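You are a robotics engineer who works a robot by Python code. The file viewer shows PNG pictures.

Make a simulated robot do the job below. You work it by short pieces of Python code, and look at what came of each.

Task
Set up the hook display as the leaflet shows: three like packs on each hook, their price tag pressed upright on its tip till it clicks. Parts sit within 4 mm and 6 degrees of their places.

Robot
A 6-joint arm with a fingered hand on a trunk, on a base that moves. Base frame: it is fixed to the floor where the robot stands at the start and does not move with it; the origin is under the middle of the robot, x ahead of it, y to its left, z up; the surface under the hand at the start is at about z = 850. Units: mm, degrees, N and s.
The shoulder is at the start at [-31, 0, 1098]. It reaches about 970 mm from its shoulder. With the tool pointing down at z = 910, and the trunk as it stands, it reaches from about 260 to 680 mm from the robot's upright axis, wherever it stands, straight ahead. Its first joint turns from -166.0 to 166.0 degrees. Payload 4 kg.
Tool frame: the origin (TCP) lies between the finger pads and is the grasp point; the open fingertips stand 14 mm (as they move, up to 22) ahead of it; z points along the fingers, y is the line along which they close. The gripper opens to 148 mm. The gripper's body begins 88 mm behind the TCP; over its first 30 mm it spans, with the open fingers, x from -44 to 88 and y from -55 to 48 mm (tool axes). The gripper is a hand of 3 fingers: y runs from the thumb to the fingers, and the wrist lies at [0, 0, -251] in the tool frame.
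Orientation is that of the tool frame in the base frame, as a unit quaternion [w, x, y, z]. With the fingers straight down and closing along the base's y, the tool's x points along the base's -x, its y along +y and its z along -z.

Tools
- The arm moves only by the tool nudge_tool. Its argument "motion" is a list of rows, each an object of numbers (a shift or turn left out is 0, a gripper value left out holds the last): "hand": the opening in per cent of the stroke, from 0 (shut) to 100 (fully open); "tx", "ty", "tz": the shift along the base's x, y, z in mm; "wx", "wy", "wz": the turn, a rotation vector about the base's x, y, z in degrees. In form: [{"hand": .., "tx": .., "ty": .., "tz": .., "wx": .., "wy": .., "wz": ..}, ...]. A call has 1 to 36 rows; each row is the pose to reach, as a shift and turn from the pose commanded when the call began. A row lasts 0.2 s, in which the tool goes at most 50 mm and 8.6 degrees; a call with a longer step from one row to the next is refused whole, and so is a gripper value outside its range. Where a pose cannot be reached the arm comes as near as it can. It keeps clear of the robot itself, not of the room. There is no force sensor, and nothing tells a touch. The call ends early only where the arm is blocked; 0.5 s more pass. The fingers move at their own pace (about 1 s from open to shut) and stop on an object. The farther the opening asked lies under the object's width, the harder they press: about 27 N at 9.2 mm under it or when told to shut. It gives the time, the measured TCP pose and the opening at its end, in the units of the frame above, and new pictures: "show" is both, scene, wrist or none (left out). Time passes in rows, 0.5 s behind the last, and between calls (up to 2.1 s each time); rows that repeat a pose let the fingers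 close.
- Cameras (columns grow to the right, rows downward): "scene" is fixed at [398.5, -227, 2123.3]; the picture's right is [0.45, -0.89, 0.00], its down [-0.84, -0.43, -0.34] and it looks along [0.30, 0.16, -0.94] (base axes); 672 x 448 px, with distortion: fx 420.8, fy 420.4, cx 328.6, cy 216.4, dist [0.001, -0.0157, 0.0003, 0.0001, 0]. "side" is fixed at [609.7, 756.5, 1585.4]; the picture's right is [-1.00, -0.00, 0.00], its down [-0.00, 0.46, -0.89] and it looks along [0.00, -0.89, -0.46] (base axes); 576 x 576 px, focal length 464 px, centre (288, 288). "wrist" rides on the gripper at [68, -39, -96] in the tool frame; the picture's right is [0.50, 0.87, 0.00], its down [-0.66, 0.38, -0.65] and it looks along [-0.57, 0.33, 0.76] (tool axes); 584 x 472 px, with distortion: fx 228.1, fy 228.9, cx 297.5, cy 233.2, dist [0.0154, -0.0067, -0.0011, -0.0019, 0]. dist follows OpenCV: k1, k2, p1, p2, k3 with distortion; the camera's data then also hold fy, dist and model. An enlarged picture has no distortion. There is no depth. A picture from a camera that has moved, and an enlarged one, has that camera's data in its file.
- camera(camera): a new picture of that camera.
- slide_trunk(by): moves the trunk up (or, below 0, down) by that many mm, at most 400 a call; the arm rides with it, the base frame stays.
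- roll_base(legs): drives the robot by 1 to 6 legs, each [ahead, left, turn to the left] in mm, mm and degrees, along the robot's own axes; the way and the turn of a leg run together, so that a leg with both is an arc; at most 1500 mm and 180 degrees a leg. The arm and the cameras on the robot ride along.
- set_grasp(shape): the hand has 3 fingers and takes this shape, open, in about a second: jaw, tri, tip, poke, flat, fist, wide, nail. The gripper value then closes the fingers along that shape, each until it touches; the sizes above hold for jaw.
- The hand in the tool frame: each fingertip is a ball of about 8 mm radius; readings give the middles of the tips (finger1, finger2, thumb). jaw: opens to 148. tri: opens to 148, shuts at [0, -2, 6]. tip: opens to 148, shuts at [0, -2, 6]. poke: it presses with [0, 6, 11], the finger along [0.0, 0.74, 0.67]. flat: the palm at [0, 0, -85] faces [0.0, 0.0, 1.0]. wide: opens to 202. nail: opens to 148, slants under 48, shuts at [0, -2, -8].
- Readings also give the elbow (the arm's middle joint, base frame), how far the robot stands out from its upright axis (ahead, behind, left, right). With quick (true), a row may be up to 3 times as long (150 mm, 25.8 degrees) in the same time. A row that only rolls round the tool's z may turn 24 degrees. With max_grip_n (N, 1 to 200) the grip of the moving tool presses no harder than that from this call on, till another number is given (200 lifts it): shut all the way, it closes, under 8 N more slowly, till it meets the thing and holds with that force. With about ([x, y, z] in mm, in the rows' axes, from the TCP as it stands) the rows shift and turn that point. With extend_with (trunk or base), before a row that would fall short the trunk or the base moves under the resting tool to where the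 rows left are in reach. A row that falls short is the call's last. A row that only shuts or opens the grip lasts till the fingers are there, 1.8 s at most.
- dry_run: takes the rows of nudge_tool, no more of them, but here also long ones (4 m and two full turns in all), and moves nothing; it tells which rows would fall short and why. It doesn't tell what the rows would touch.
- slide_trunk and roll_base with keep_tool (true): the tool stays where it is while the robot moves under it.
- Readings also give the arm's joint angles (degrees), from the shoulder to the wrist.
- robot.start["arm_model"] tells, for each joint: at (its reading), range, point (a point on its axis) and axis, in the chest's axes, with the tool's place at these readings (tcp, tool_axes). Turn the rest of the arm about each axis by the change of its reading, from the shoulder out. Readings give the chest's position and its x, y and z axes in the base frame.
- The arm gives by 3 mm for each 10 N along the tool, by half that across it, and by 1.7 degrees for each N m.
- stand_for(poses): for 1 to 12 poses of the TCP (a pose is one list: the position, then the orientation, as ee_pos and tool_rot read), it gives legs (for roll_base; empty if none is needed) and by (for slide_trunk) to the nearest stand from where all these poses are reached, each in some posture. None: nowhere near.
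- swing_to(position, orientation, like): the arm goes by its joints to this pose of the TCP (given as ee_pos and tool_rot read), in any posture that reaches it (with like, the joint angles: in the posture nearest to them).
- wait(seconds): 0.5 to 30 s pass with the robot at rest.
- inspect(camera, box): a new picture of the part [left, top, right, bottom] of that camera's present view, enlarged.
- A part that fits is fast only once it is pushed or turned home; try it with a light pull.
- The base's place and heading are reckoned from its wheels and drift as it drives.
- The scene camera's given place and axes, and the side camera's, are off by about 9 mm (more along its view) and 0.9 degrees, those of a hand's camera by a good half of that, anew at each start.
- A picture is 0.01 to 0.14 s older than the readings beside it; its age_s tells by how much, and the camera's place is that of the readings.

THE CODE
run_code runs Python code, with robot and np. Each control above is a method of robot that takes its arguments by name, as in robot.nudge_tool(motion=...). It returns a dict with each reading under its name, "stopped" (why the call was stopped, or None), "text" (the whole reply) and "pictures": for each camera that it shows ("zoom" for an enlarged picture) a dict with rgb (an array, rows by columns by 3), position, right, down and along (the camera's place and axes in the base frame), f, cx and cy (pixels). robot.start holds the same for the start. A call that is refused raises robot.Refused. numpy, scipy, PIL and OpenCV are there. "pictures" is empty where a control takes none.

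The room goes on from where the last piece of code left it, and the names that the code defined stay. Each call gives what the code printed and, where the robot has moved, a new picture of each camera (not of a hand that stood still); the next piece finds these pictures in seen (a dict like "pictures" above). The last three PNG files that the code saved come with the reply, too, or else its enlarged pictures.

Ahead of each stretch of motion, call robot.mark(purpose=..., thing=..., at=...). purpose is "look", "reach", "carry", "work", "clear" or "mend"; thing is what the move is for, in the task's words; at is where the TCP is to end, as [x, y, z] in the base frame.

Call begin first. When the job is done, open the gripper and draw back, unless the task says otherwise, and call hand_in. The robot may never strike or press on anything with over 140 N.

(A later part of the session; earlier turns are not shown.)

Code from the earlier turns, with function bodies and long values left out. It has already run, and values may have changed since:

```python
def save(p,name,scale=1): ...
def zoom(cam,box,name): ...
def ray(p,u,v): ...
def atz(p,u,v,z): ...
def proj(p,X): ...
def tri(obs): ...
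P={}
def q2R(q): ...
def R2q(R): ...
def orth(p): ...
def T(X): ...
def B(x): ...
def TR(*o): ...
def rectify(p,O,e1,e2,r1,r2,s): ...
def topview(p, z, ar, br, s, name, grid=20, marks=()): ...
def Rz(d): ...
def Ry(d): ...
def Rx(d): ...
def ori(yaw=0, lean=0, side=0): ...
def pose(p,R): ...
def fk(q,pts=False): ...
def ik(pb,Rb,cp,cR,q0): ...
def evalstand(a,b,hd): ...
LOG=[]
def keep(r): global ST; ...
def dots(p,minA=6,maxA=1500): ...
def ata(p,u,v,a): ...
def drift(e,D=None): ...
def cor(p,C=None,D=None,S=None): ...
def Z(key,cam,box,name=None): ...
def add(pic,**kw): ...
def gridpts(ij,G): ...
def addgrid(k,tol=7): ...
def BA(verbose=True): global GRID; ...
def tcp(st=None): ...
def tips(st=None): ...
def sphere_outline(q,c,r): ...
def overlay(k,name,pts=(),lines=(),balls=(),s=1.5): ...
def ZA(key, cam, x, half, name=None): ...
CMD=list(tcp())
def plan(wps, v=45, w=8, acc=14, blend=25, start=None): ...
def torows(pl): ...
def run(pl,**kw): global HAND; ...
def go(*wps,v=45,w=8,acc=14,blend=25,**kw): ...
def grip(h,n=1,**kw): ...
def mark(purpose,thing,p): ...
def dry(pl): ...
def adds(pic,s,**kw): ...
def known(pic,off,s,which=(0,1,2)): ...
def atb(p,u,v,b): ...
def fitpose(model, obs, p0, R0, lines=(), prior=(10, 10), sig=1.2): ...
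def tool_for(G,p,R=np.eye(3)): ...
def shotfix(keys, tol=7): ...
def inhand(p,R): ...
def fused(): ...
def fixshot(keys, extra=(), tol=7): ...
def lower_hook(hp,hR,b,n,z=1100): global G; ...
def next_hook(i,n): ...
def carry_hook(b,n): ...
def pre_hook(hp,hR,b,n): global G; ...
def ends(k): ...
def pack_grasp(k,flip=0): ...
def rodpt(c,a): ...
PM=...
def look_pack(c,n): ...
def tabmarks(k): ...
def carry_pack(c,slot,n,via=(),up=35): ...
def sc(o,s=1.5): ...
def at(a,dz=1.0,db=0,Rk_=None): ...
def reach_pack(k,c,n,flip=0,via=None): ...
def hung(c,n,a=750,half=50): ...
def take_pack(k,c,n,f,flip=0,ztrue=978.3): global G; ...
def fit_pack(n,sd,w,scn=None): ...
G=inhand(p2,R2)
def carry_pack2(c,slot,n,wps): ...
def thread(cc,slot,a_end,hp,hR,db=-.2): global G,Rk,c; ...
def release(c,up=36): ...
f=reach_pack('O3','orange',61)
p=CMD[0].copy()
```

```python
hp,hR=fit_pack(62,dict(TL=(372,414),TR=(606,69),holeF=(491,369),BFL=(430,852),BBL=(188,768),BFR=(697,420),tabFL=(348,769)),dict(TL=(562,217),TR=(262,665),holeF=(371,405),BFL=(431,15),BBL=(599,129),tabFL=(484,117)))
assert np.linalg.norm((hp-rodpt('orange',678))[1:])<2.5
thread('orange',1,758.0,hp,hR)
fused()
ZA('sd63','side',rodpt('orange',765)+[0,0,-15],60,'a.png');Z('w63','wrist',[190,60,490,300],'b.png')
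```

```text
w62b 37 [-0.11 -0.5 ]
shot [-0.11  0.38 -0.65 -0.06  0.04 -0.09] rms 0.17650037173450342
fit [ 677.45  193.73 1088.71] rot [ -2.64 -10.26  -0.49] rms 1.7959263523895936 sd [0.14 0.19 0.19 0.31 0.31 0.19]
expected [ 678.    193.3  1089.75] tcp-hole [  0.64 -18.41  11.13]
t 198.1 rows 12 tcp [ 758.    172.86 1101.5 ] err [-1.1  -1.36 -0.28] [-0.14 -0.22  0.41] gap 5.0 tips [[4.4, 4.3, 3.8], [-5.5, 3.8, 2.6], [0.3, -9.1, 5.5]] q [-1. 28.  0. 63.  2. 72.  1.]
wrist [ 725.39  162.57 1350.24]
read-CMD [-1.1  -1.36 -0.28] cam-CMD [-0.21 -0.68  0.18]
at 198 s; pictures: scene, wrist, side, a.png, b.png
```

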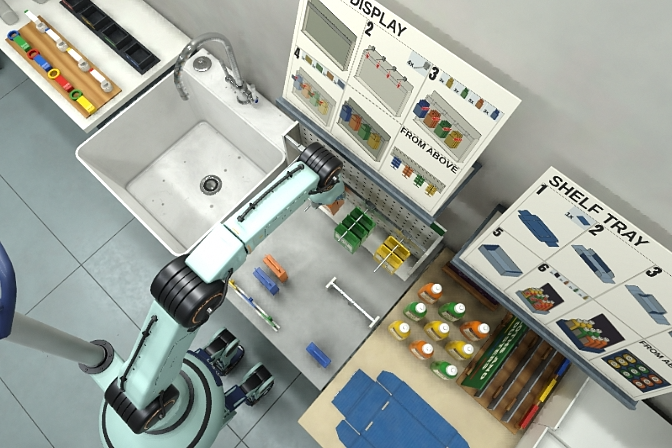

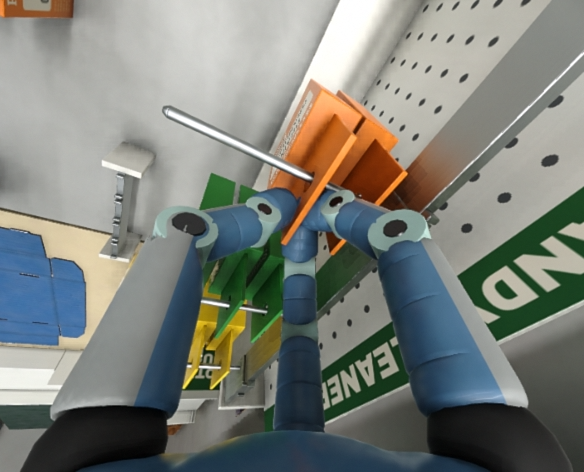

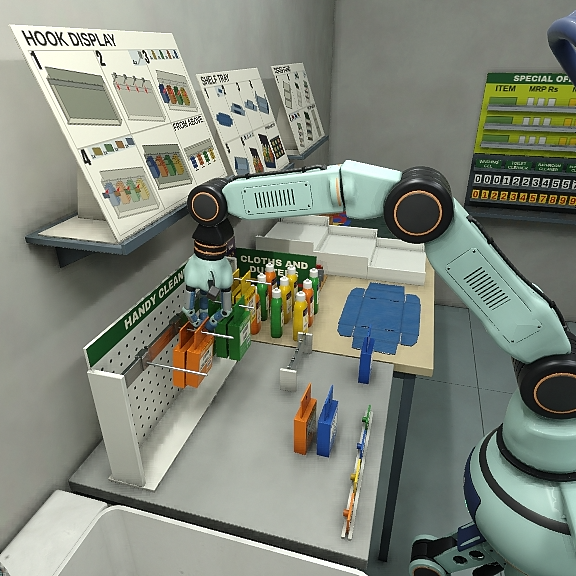

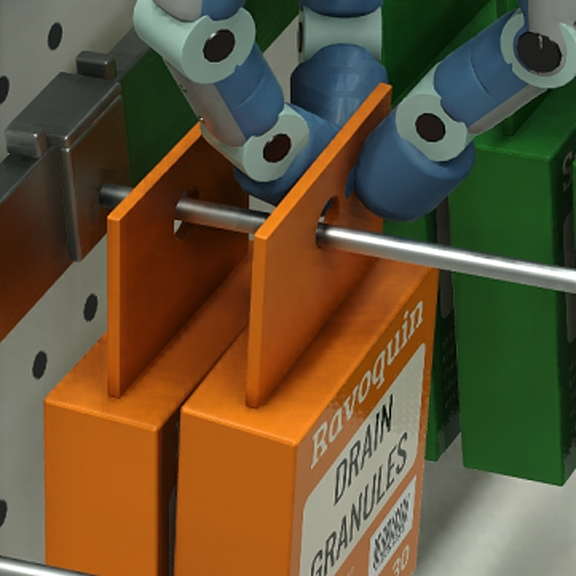

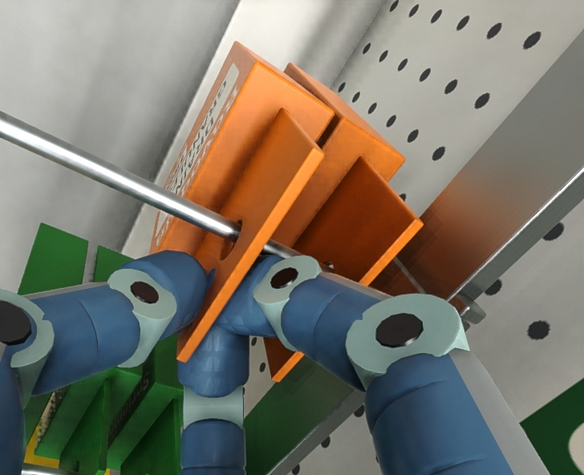

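```python
for nm,(u,v) in dict(h2=(327,222),h1=(186,213),r1=(178,209),r2=(319,236)).items(): print(nm,atb(P['sd63'],u,v,193.4))
print(atb(P['sd63'],115,215,193.4+29),atb(P['sd63'],262,233,193.4+30))
print(TR(('sd63',115,215),('w63',417,222)),TR(('sd63',262,233),('w63',319,152)))
```

```text
h2 [ 754.28  193.4  1093.72]
h1 [ 786.57  193.4  1090.37]
r1 [ 788.33  193.4  1091.05]
r2 [ 756.43  193.4  1089.94]
[ 785.75  222.4  1107.76] [ 752.78  223.4  1109.82]
(array([ 787.33,  219.28, 1105.24]), array([0.42, 0.42])) (array([ 753.67,  221.8 , 1108.68]), array([0., 0.]))
at 198 s; pictures: none, as the robot has not moved
```

```python
save(P['sd54'],'a.png');save(P['sd48'],'b.png')
ZA('sd63b','side',rodpt('orange',775)+[0,0,-50],90,'c.png')
```

```text
at 198 s; pictures: a.png, b.png, c.png
```

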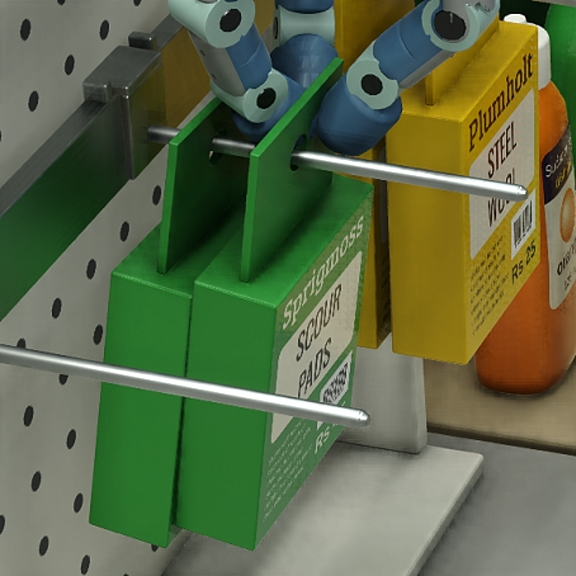

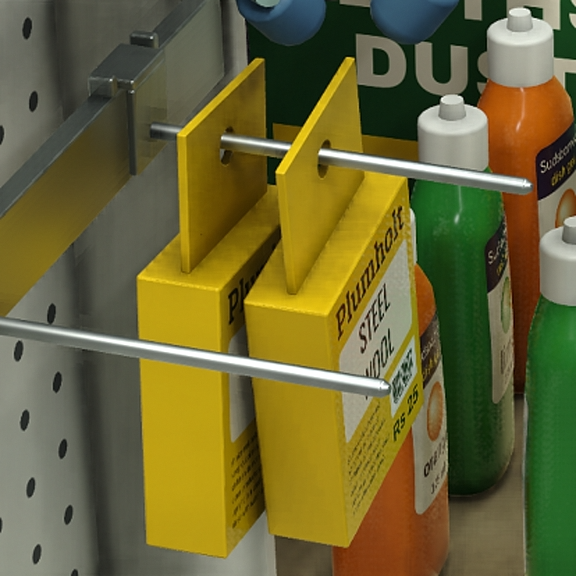

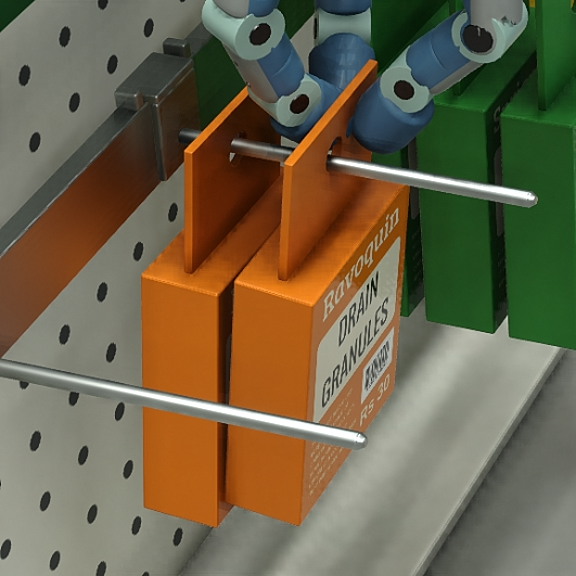

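```python
Z('w63b','wrist',[380,0,584,166])
try: fixshot(['w63b'])
except Exception as e: print(e)
o1=dict(TL=[('sd63',115,215),('w63',417,222),('sd63b',189,150)],TR=[('w63',277,378),('sd63b',247,88)],BBL=[('sd63',45,405),('w63',405,161),('sd63b',141,275)],BFL=[('sd63',158,428),('sd63b',219,292)],tabFL=[('sd63',119,397),('w63',359,156)],LBL=[('sd63b',144,507)],LFL=[('sd63b',217,527)])
fitpose(PM,o1,np.array([788,192,1088.]),np.eye(3))
o2=dict(TL=[('sd63',262,233),('w63',319,152)],TR=[('sd63',385,85),('w63',182,359)],BBL=[('sd63',181,413),('w63',334,113)],BFL=[('sd63',295,443),('w63',258,60)],tabFL=[('sd63',256,407),('w63',280,109)],LBL=[('sd63b',226,501)],LFL=[('sd63b',299,526)])
fitpose(PM,o2,np.array([757,193,1091.]),Ry(-9))
print(CMD[0],CMD[0]+CMD[1]@G[0])
save(P['sc_plan'],'a.png',1.5)
```

```text
w63b 27 [-0.88  0.68]
shot [-0.7   0.4  -1.04 -0.11 -0.04 -0.02] rms 0.7479762906735646
fit [ 790.07  189.95 1088.35] rot [ 1.52 -6.01  1.07] rms 8.12011456935305 sd [0.4  0.3  0.33 0.32 0.22 0.51]
fit [ 756.27  191.86 1093.19] rot [-1.41 -9.17 -0.04] rms 1.9044316340254697 sd [0.2  0.2  0.31 0.26 0.2  0.31]
[ 759.1   174.22 1101.78] [ 758.    193.1  1091.51]
at 198 s; pictures: a.png
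```

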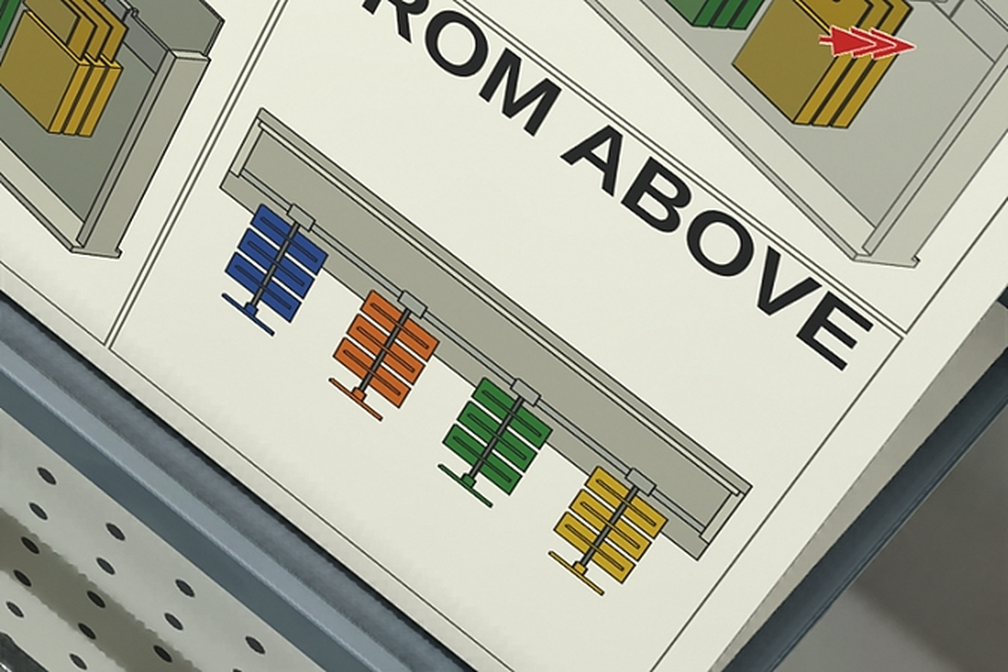

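```python
go(at(755.3,.5,0)+(0,3),acc=4)
release('orange')
ZA('sd64','side',rodpt('orange',775)+[0,0,-15],60,'a.png');Z('w64','wrist',[190,60,490,300],'b.png')
```

```text
t 198.8 rows 2 tcp [ 756.07  175.33 1100.4 ] err [-0.33  0.91 -0.83] [-0.21 -0.31  0.41] gap 5.0 tips [[4.4, 4.3, 3.8], [-5.5, 3.8, 2.6], [0.3, -9.1, 5.5]] q [-1. 28.  0. 64.  2. 71.  1.]
t 200.5 rows 6 tcp [ 749.26  167.33 1137.8 ] err [-2.14 -2.1   0.57] [-0.21 -0.31  0.41] gap 17.0 tips [[13.7, 9.0, 5.6], [-12.7, 7.8, 5.8], [-0.3, -15.7, 6.1]] q [-0. 27.  0. 60.  3. 76.  0.]
at 203 s; pictures: scene, wrist, side, a.png, b.png
```

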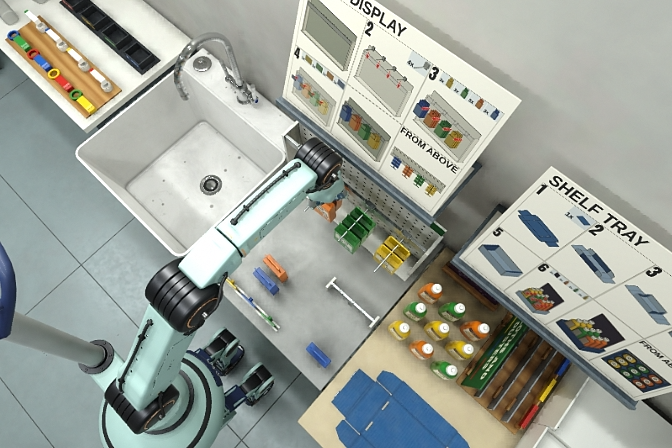

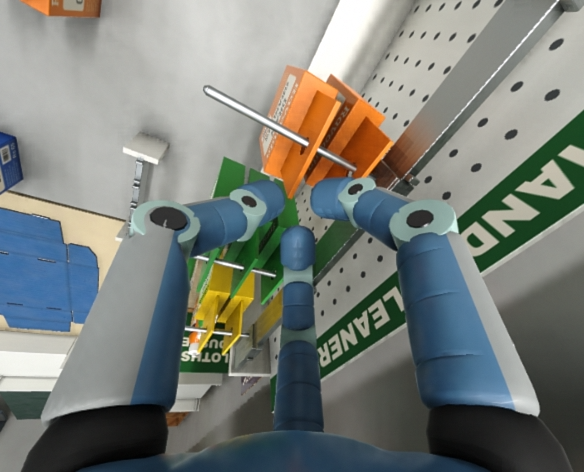

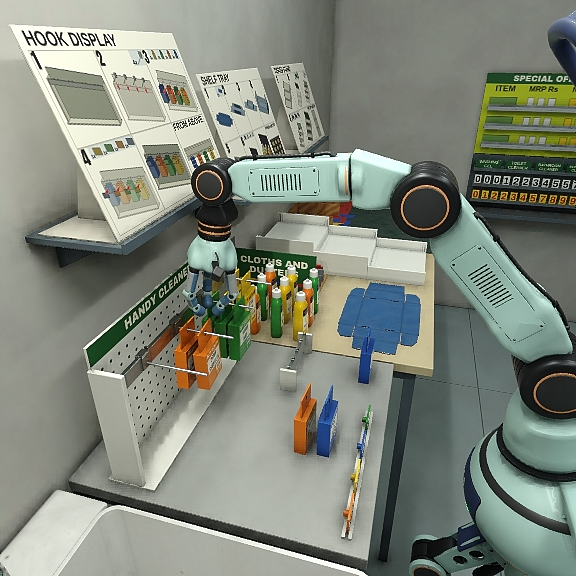

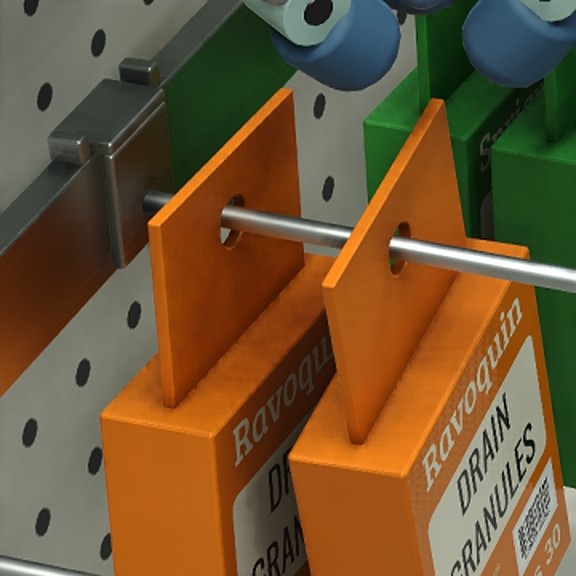

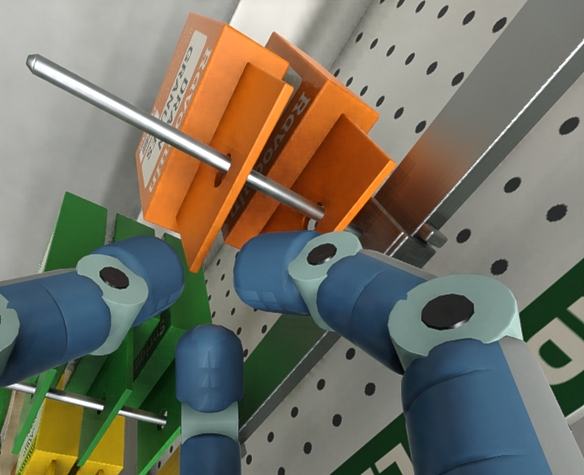

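```python
ZA('sd65','side',rodpt('orange',775)+[0,0,-10],45,'a.png');Z('w65','wrist',[250,50,430,195],'b.png');Z('w65b','wrist',[380,0,584,166])
fixshot(['w65b'])
ZA('sc65','scene',rodpt('orange',775),60,'c.png')
```

```text
w65b 28 [-0.57 -1.46]
shot [ 0.52  0.81 -1.44 -0.04  0.03 -0.  ] rms 0.28715565185198083
at 203 s; pictures: a.png, b.png, c.png
```

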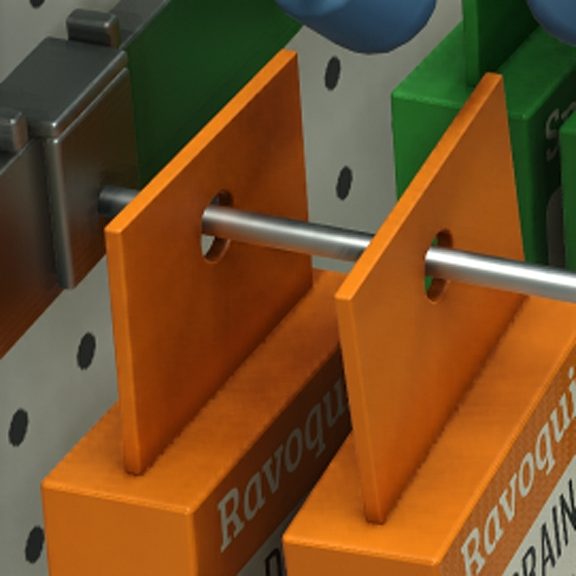

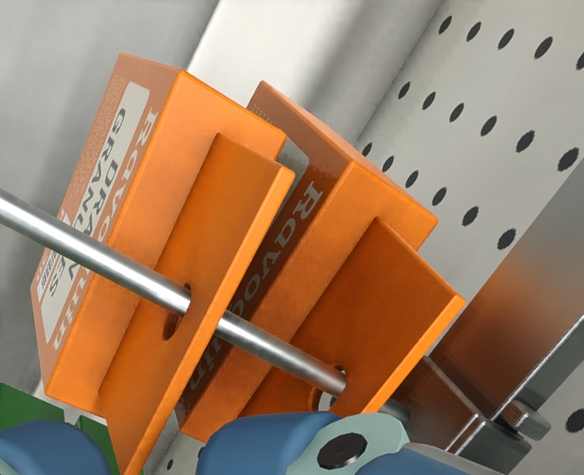

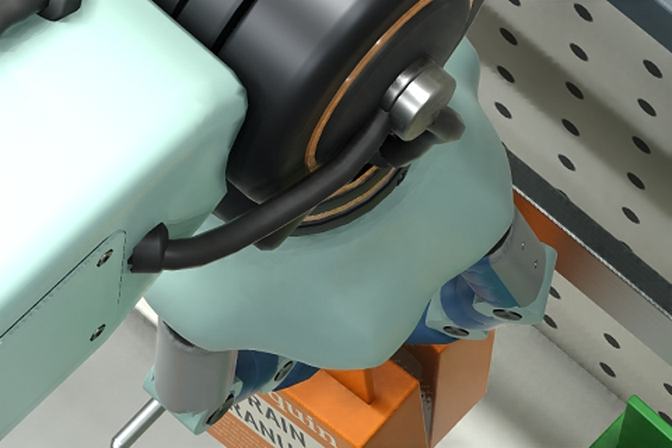

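```python
o1=dict(TL=[('sd65',114,230),('w65',461,297)],TR=[('sd65',290,52)],BBL=[('sd65',43,487),('w65',438,221)],BFL=[('sd65',192,513),('w65',354,162)],tabFL=[('sd65',140,477),('w65',377,215)],holeF=[('sd65',217,226)])
h1,R1=fitpose(PM,o1,np.array([788,192,1088.]),np.eye(3))
o2=dict(TL=[('sd65',343,296),('w65',288,170)],TR=[('sd65',493,74)],BBL=[('sd65',284,539),('w65',287,136)],BFL=[('sd65',435,563),('w65',181,69)],tabFL=[('sd65',381,526),('w65',219,132)],holeF=[('sd65',438,266),('w65',177,312)])
h2,R2=fitpose(PM,o2,np.array([754,192,1088.]),np.eye(3))
print(h1+R1@[0,0,5.6],h2+R2@[0,0,5.6])
print('bracket',TR(('sd65',58,130),('w65',492,424)), TR(('sd65',128,58),('w65',405,447)))
```

```text
fit [ 788.83  190.54 1088.31] rot [ 2.18 -1.14  0.07] rms 1.5386700521437386 sd [0.18 0.16 0.22 0.3  0.37 0.28]
fit [ 751.35  190.64 1087.73] rot [-4.29 -0.84  2.06] rms 1.3000427159961812 sd [0.13 0.13 0.17 0.26 0.36 0.28]
[ 788.72  190.32 1093.91] [ 751.26  191.05 1093.32]
bracket (array([ 805.29,  205.28, 1112.61]), array([1.08, 1.08])) (array([ 794.18,  195.05, 1117.97]), array([3.48, 3.48]))
at 203 s; pictures: none, as the robot has not moved
```

```python
Rm=Ry(-14.5)@ori(-90)
mark('mend','orange pack',[784.6,168,1106])
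go(([783,161,1130],Rm,10),([788.5,161,1119],Rm,10,8),([788.5,161,1106.3],Rm,10,4),v=16,w=4,acc=6,blend=6)
fused();print('wrist',CMD[0]+CMD[1]@[0,0,-251])
ZA('sd66','side',rodpt('orange',778)+[0,-10,0],45,'a.png');Z('w66','wrist',[220,90,400,235],'b.png')
```

```text
t 205.0 rows 9 tcp [ 785.09  160.85 1106.4 ] err [-3.41 -0.15  0.1 ] [ 0.19 -0.39  0.26] gap 15.6 tips [[13.5, 7.6, 4.2], [-12.7, 7.8, 5.8], [-0.3, -15.7, 6.1]] q [-0. 29.  0. 63. -0. 65.  0.]
read-CMD [-3.41 -0.15  0.1 ] cam-CMD [-0.99 -0.2   0.38]
wrist [ 725.65  161.   1349.31]
at 206 s; pictures: scene, wrist, side, a.png, b.png
```

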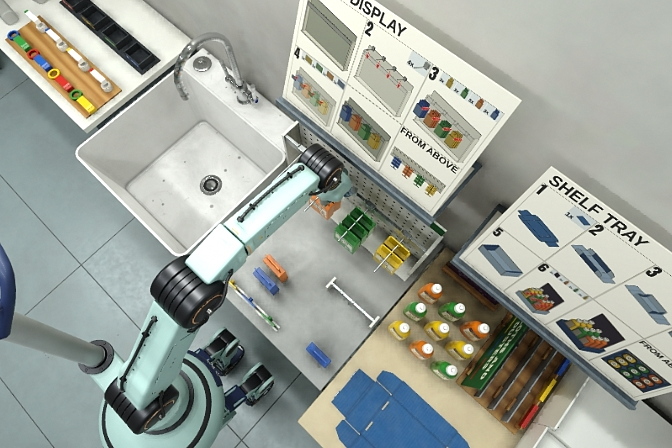

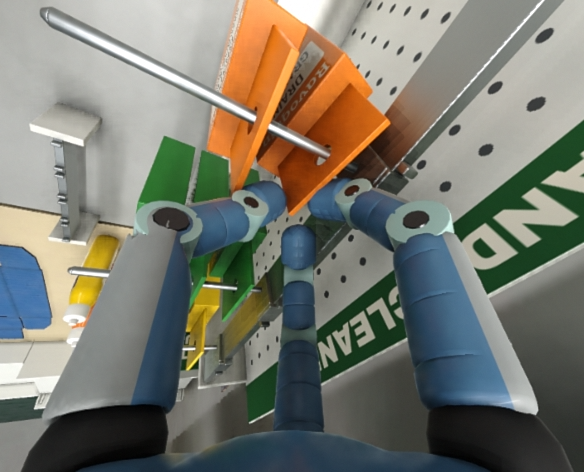

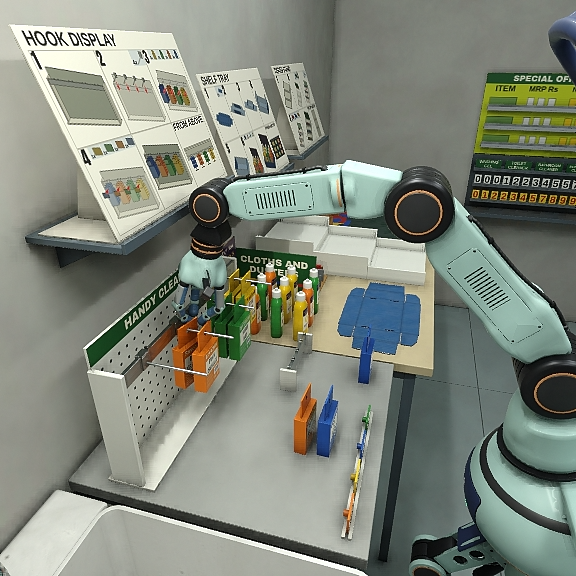

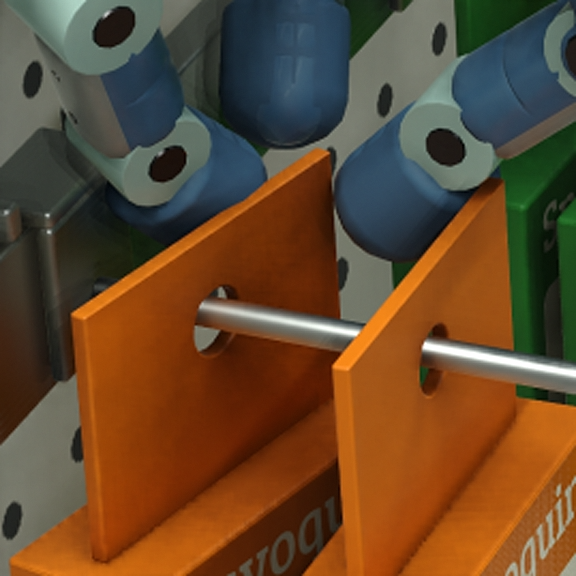

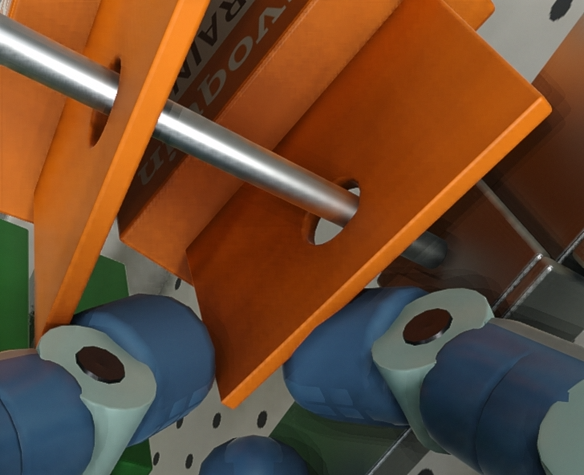

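```python
run([(np.array([787.5,164,1106.0]),Rm,10.),(np.array([786.5,168,1105.5]),Rm,7.5),(np.array([785.5,171,1105.3]),Rm,5.),(np.array([785,171,1105.3]),Rm,5.),(np.array([785,171,1105.3]),Rm,5.)])
fused()
ZA('sd67','side',rodpt('orange',778)+[0,-5,-10],50,'a.png');Z('w67','wrist',[220,70,420,232],'b.png')
```

```text
t 207.4 rows 5 tcp [ 785.46  171.12 1103.3 ] err [ 0.46  0.12 -2.  ] [-0.01 -0.09  0.16] gap 11.0 tips [[5.3, 3.8, 3.4], [-7.4, 4.4, 4.0], [-0.6, -8.8, 3.8]] q [-2. 28.  0. 64. -1. 65.  2.]
read-CMD [ 0.46  0.12 -2.  ] cam-CMD [-0.18 -1.   -0.83]
at 207 s; pictures: scene, wrist, side, a.png, b.png
```

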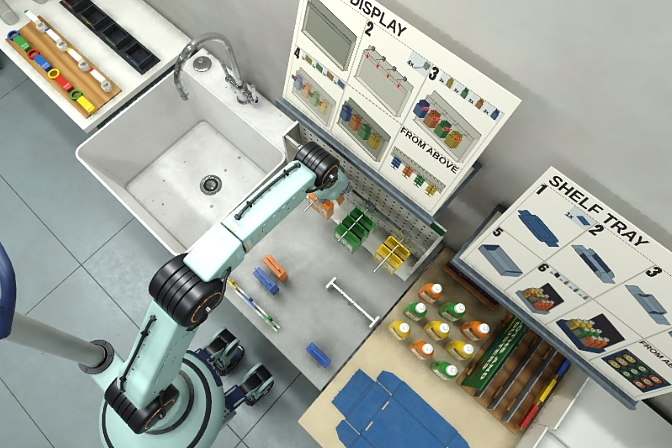

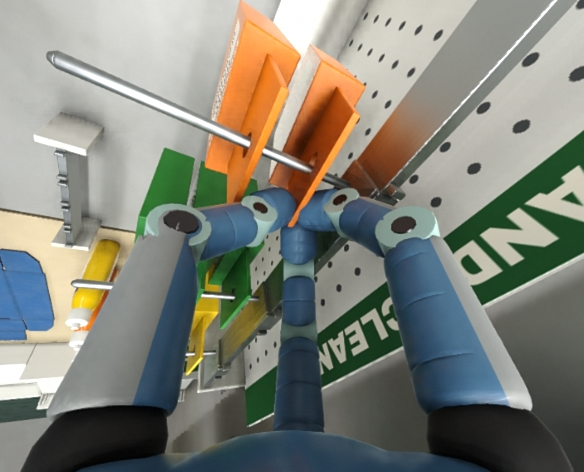

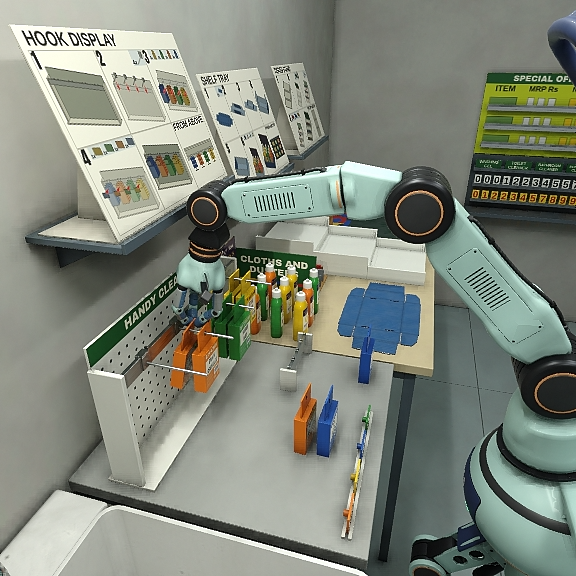

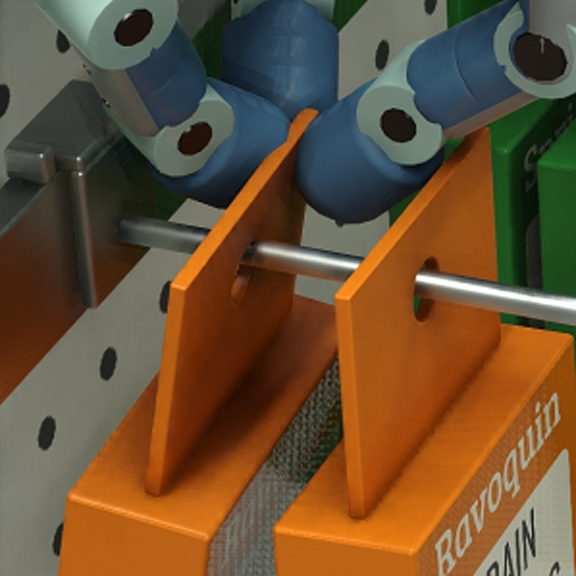

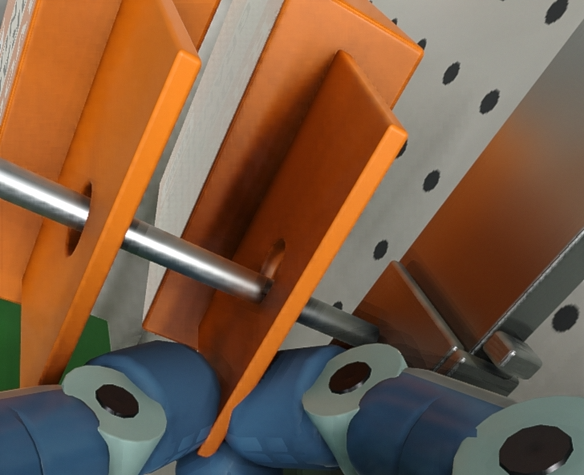

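```python
Z('w67b','wrist',[380,0,584,166]);fixshot(['w67b'])
o1=dict(TL=[('sd67',178,287),('w67',399,131)],TR=[('sd67',311,111),('w67',205,453)],BBL=[('sd67',67,496),('w67',423,53)],BFL=[('sd67',208,535)],tabFL=[('sd67',159,495),('w67',339,50)],holeF=[('sd67',243,272),('w67',273,268)])
h1,R1=fitpose(PM,o1,np.array([786,192,1088.]),Ry(-10))
o2=dict(TL=[('sd67',344,296),('w67',189,57)],BBL=[('sd67',276,529)],BFL=[('sd67',417,552)],BFR=[('sd67',573,337)],tabFL=[('sd67',364,518)],holeF=[('sd67',427,290),('w67',79,219)])
h2,R2=fitpose(PM,o2,np.array([752,192,1088.]),np.eye(3))
print(h1+R1@[0,0,5.6],h2+R2@[0,0,5.6])
```

```text
w67b 11 [-1.21 -0.67]
shot [ 0.43  0.04 -0.93 -0.11 -0.04 -0.06] rms 0.34098003404381505
fit [ 782.95  196.07 1088.37] rot [  1.13 -12.24   4.44] rms 1.7980987737545227 sd [0.13 0.12 0.19 0.21 0.26 0.22]
fit [ 751.02  191.25 1087.16] rot [ 2.36 -0.81  2.39] rms 1.5120316303265773 sd [0.13 0.16 0.18 0.23 0.29 0.26]
[ 781.77  195.91 1093.84] [ 750.94  191.02 1092.76]
at 207 s; pictures: 503_zoom.png
```

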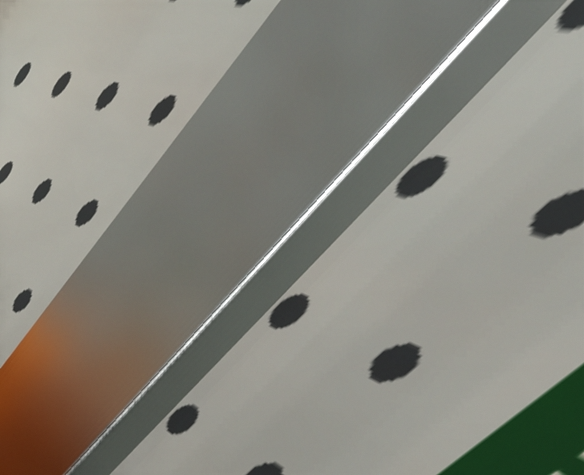

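```python
Rm2=Rz(-3.5)@Rm
run([(np.array([785.4,169.8,1105.3]),Rz(-1.8)@Rm,5.),(np.array([785.8,168.6,1105.3]),Rm2,5.),(np.array([785.8,168.6,1105.5]),Rm2,5.)]+
    [(np.array(q[:3],float),Rm2,float(q[3])) for q in [(786.6,168.6,1106.5,11),(787,168.6,1109,11),(787,167.5,1115,11),(786,166,1125,12),(778,165,1139,12)]])
ZA('sd68','side',rodpt('orange',770)+[0,-5,-10],50,'a.png');Z('w68','wrist',[220,30,420,192],'b.png')
```

```text
t 209.5 rows 8 tcp [ 777.34  167.11 1136.9 ] err [-0.66  2.11 -2.1 ] [-0.06 -0.    0.1 ] gap 17.5 tips [[14.1, 7.2, 6.5], [-13.5, 7.5, 6.9], [-0.9, -15.8, 5.8]] q [-1. 27.  0. 61. -2. 69.  5.]
at 210 s; pictures: scene, wrist, side, a.png, b.png
```

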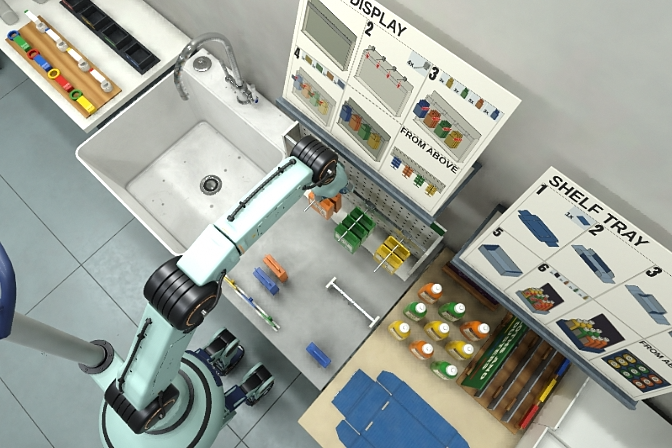

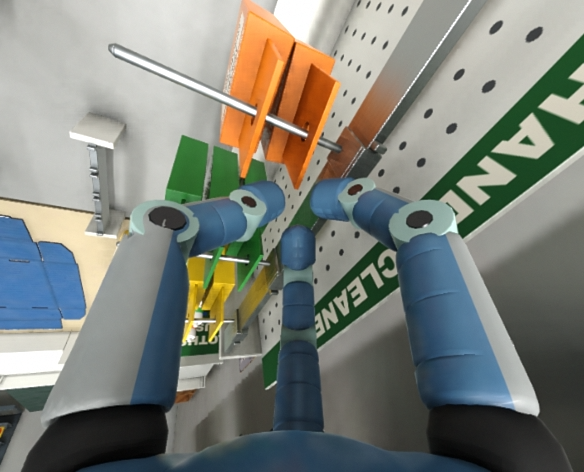

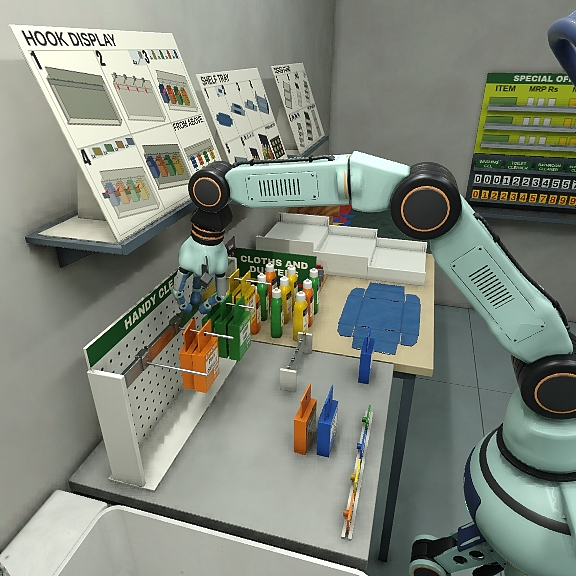

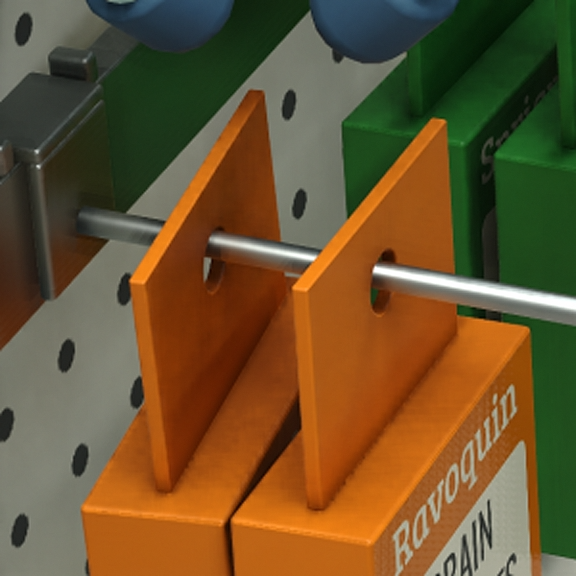

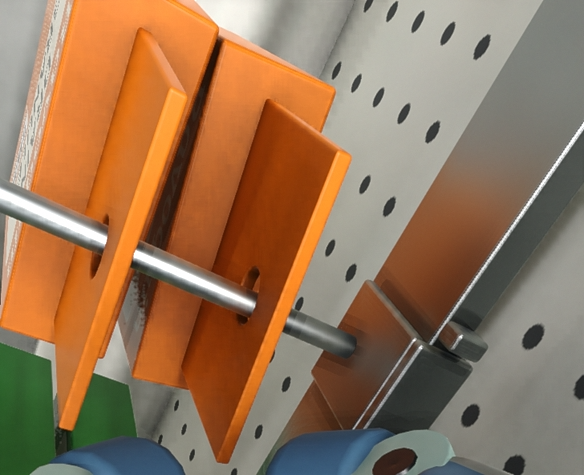

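```python
Z('w68b','wrist',[380,0,584,166]);fixshot(['w68b'])
o1=dict(TL=[('sd68',139,279),('w68',344,153)],TR=[('sd68',255,91),('w68',224,460)],BBL=[('sd68',82,510),('w68',337,89)],BFL=[('sd68',224,524),('w68',222,37)],tabFL=[('sd68',170,492),('w68',268,99)],holeF=[('sd68',214,261),('w68',248,295)])
h1,R1=fitpose(PM,o1,np.array([783,192,1088.]),np.eye(3))
o2=dict(TL=[('sd68',301,288),('w68',176,92)],TR=[('sd68',439,120),('w68',68,428)],BBL=[('sd68',231,523),('w68',218,28)],BFL=[('sd68',373,545)],BFR=[('sd68',529,328)],tabFL=[('sd68',321,509),('w68',139,28)],holeF=[('sd68',383,283),('w68',100,247)])
h2,R2=fitpose(PM,o2,np.array([752,192,1088.]),np.eye(3))
print(h1+R1@[0,0,5.6],h2+R2@[0,0,5.6])
```

```text
w68b 10 [-1.49 -0.59]
shot [ 0.6  -0.   -1.7  -0.08  0.05 -0.02] rms 0.4483559965386646
fit [ 781.6   194.13 1088.15] rot [-1.9  -1.11  7.09] rms 1.5599349518404106 sd [0.13 0.12 0.19 0.27 0.29 0.22]
fit [ 751.29  191.02 1086.97] rot [ 1.86 -1.36  2.23] rms 1.692241339123523 sd [0.11 0.12 0.18 0.22 0.29 0.21]
[ 781.48  194.31 1093.74] [ 751.17  190.84 1092.57]
at 210 s; pictures: 508_zoom.png
```

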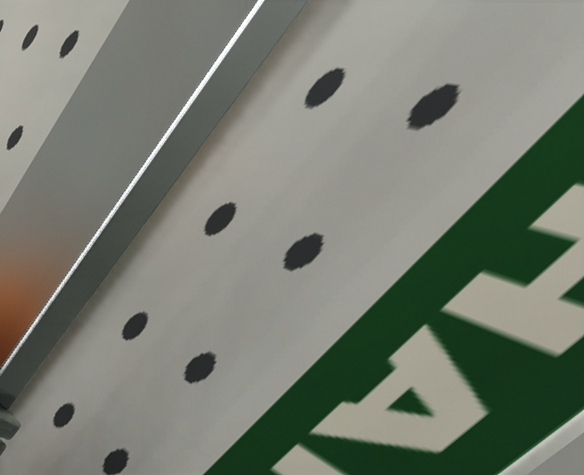

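```python
r=robot.wait(seconds=4);keep(r) if False else None
LOG.append(r)
ZA('sd69','side',rodpt('orange',770)+[0,-5,-10],50,'a.png');Z('w69','wrist',[220,30,420,192],'b.png');Z('w69b','wrist',[340,0,584,198]);fixshot(['w69b'])
```

```text
w69b 24 [-1.48 -0.36]
shot [ 0.59  0.13 -1.78 -0.08  0.04 -0.01] rms 0.4806382959369314
at 214 s; pictures: scene, wrist, side, a.png, b.png
```

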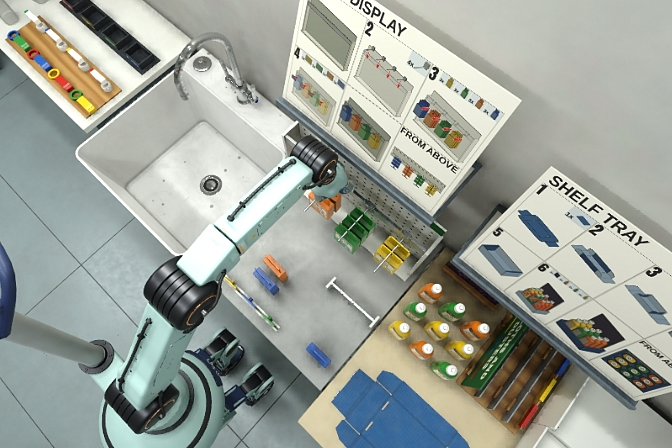

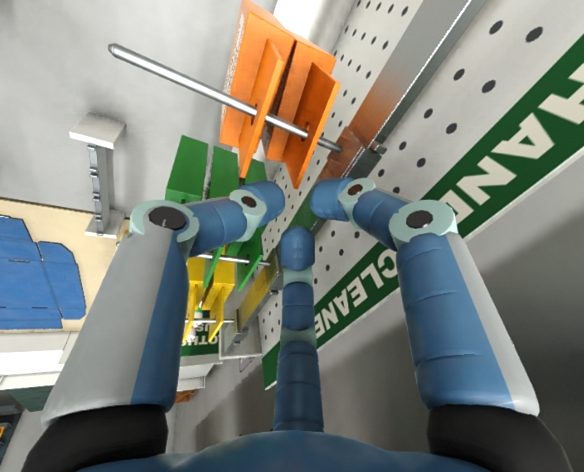

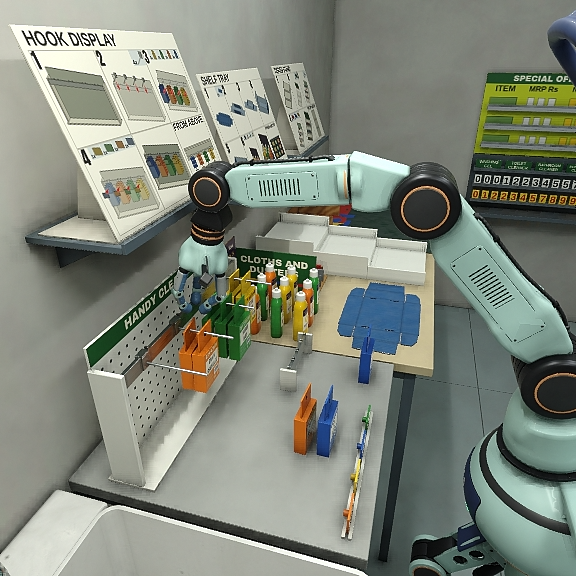

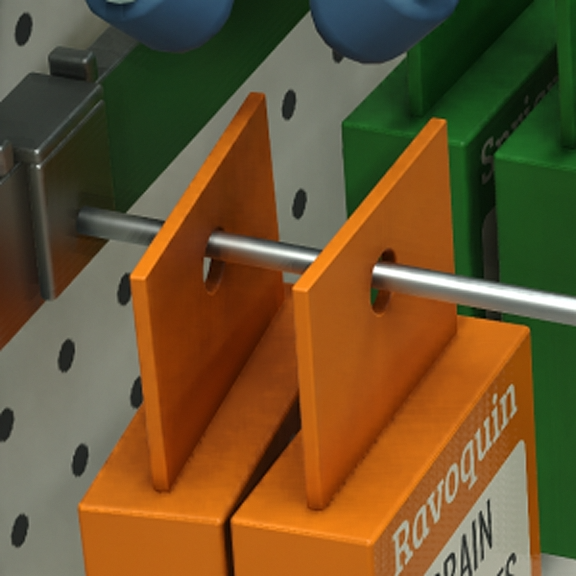

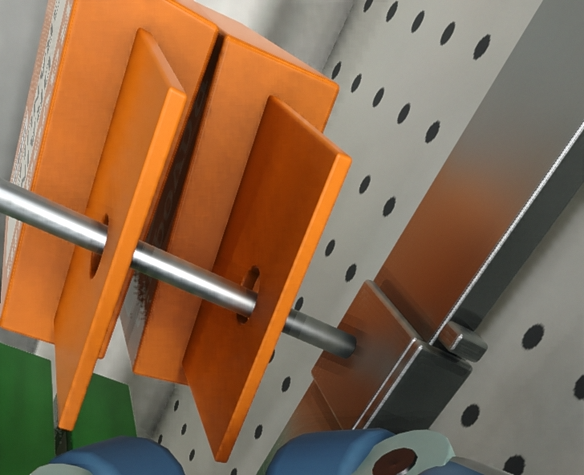

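```python
LOG.pop();keep(r)
Rp=Ry(-7)@ori(-90)
mark('mend','orange pack',[760.5,194,1114.7])
go(([752,192,1133],Rp,28),([751,194,1122],Rp,28,8),([751,194,1114.7],Rp,28,4),([760.5,194,1114.7],Rp,28,2),v=16,w=4,acc=5,blend=3)
fused();print('wrist',CMD[0]+CMD[1]@[0,0,-251])
ZA('sd70','side',rodpt('orange',770)+[0,-5,-10],50,'a.png');Z('w70','wrist',[250,90,450,252],'b.png');Z('w70b','wrist',[340,0,584,198]);fixshot(['w70b'])
```

```text
t 216.9 rows 13 tcp [ 759.71  194.81 1113.9 ] err [-0.79  0.81 -0.8 ] [-0.19 -0.06  0.08] gap 41.9 tips [[25.0, 14.2, 5.3], [-25.4, 13.3, 6.5], [0.1, -27.4, 5.7]] q [-4. 30.  0. 59. -1. 76.  4.]
read-CMD [-0.79  0.81 -0.8 ] cam-CMD [-1.12 -0.35 -0.23]
wrist [ 729.91  194.   1363.83]
w70b 38 [-0.89 -0.75]
shot [-0.08  0.24 -1.59 -0.03 -0.01 -0.1 ] rms 0.3091930710561523
at 217 s; pictures: scene, wrist, side, a.png, b.png
```

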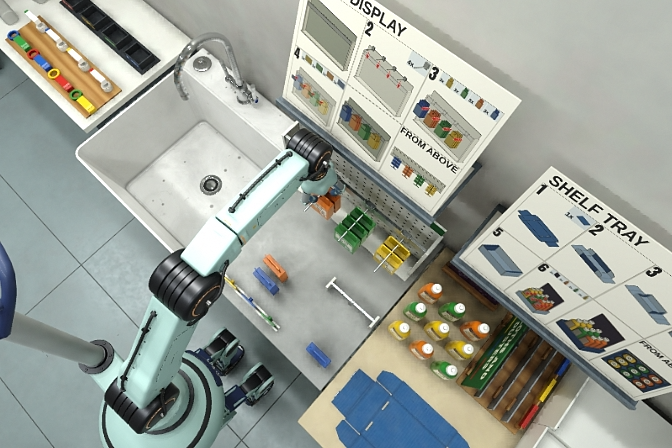

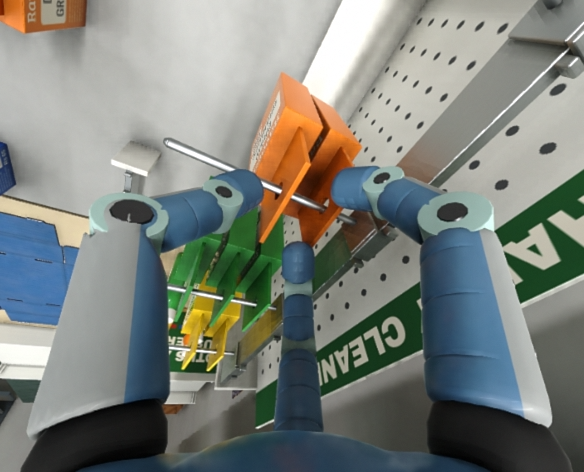

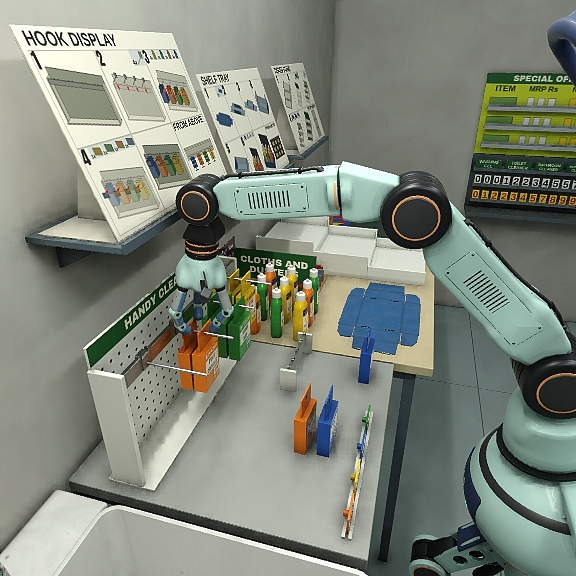

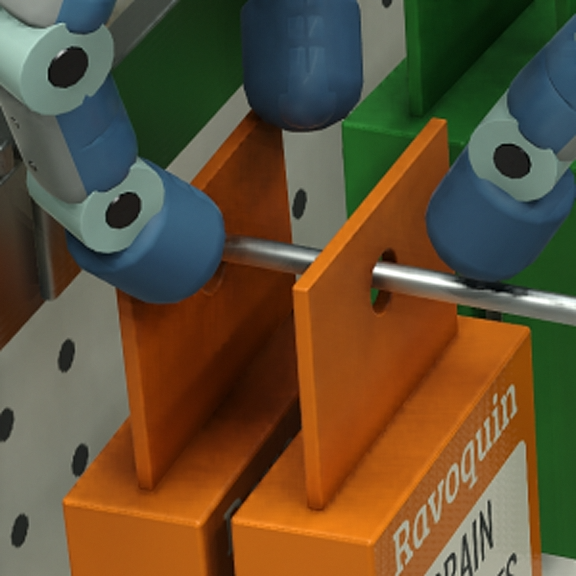

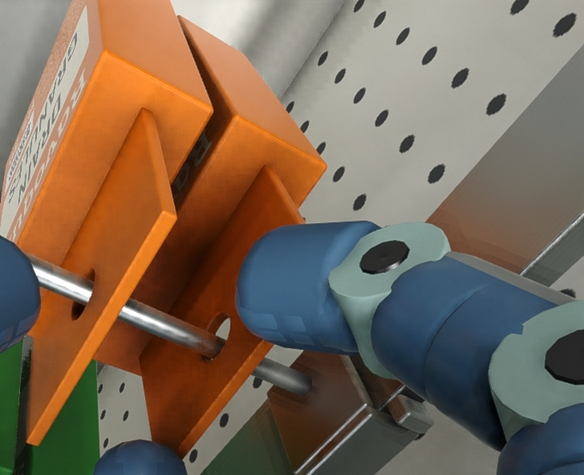

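```python
o1=dict(BBL=[('sd70',64,501),('w70',327,165)],BFL=[('sd70',201,527),('w70',237,116)],tabFL=[('sd70',152,490),('w70',266,165)],holeF=[('w70',216,337)],LFL=[('w70',180,16)])
h1,R1=fitpose(PM,o1,np.array([783,194,1088.]),np.eye(3),lines=[('sd70',220,152,(1.5,-30,15.6),(1.5,30,15.6)),('sd70',118,310,(1.5,29.8,15),(1.5,29.8,-28)),('w70',215,415,(1.5,-30,15.6),(1.5,30,15.6))])
print(h1+R1@[0,0,5.6])
```

```text
fit [ 781.6   193.94 1087.64] rot [-0.65 -1.58  1.42] rms 1.778765255607313 sd [0.29 0.3  0.36 0.24 0.23 0.46]
[ 781.45  194.   1093.23]
at 217 s; pictures: none, as the robot has not moved
```

```python
run([(np.array([762,194,1114.7]),Rp,28.),(np.array([763.6,194,1114.7]),Rp,28.)])
ZA('sd71','side',rodpt('orange',770)+[0,-5,-10],50,'a.png');Z('w71','wrist',[250,90,450,252],'b.png');Z('w71b','wrist',[340,0,584,198]);fixshot(['w71b'])
```

```text
t 217.6 rows 2 tcp [ 762.6   194.47 1114.1 ] err [-1.    0.47 -0.6 ] [-0.19 -0.06  0.08] gap 41.9 tips [[25.0, 14.2, 5.3], [-25.4, 13.3, 6.5], [0.1, -27.4, 5.7]] q [-4. 30.  0. 57. -1. 76.  4.]
w71b 37 [-1.56 -1.58]
shot [ 0.5   0.4  -1.56 -0.16 -0.03 -0.16] rms 0.2972321609950142
at 218 s; pictures: scene, wrist, side, a.png, b.png
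```

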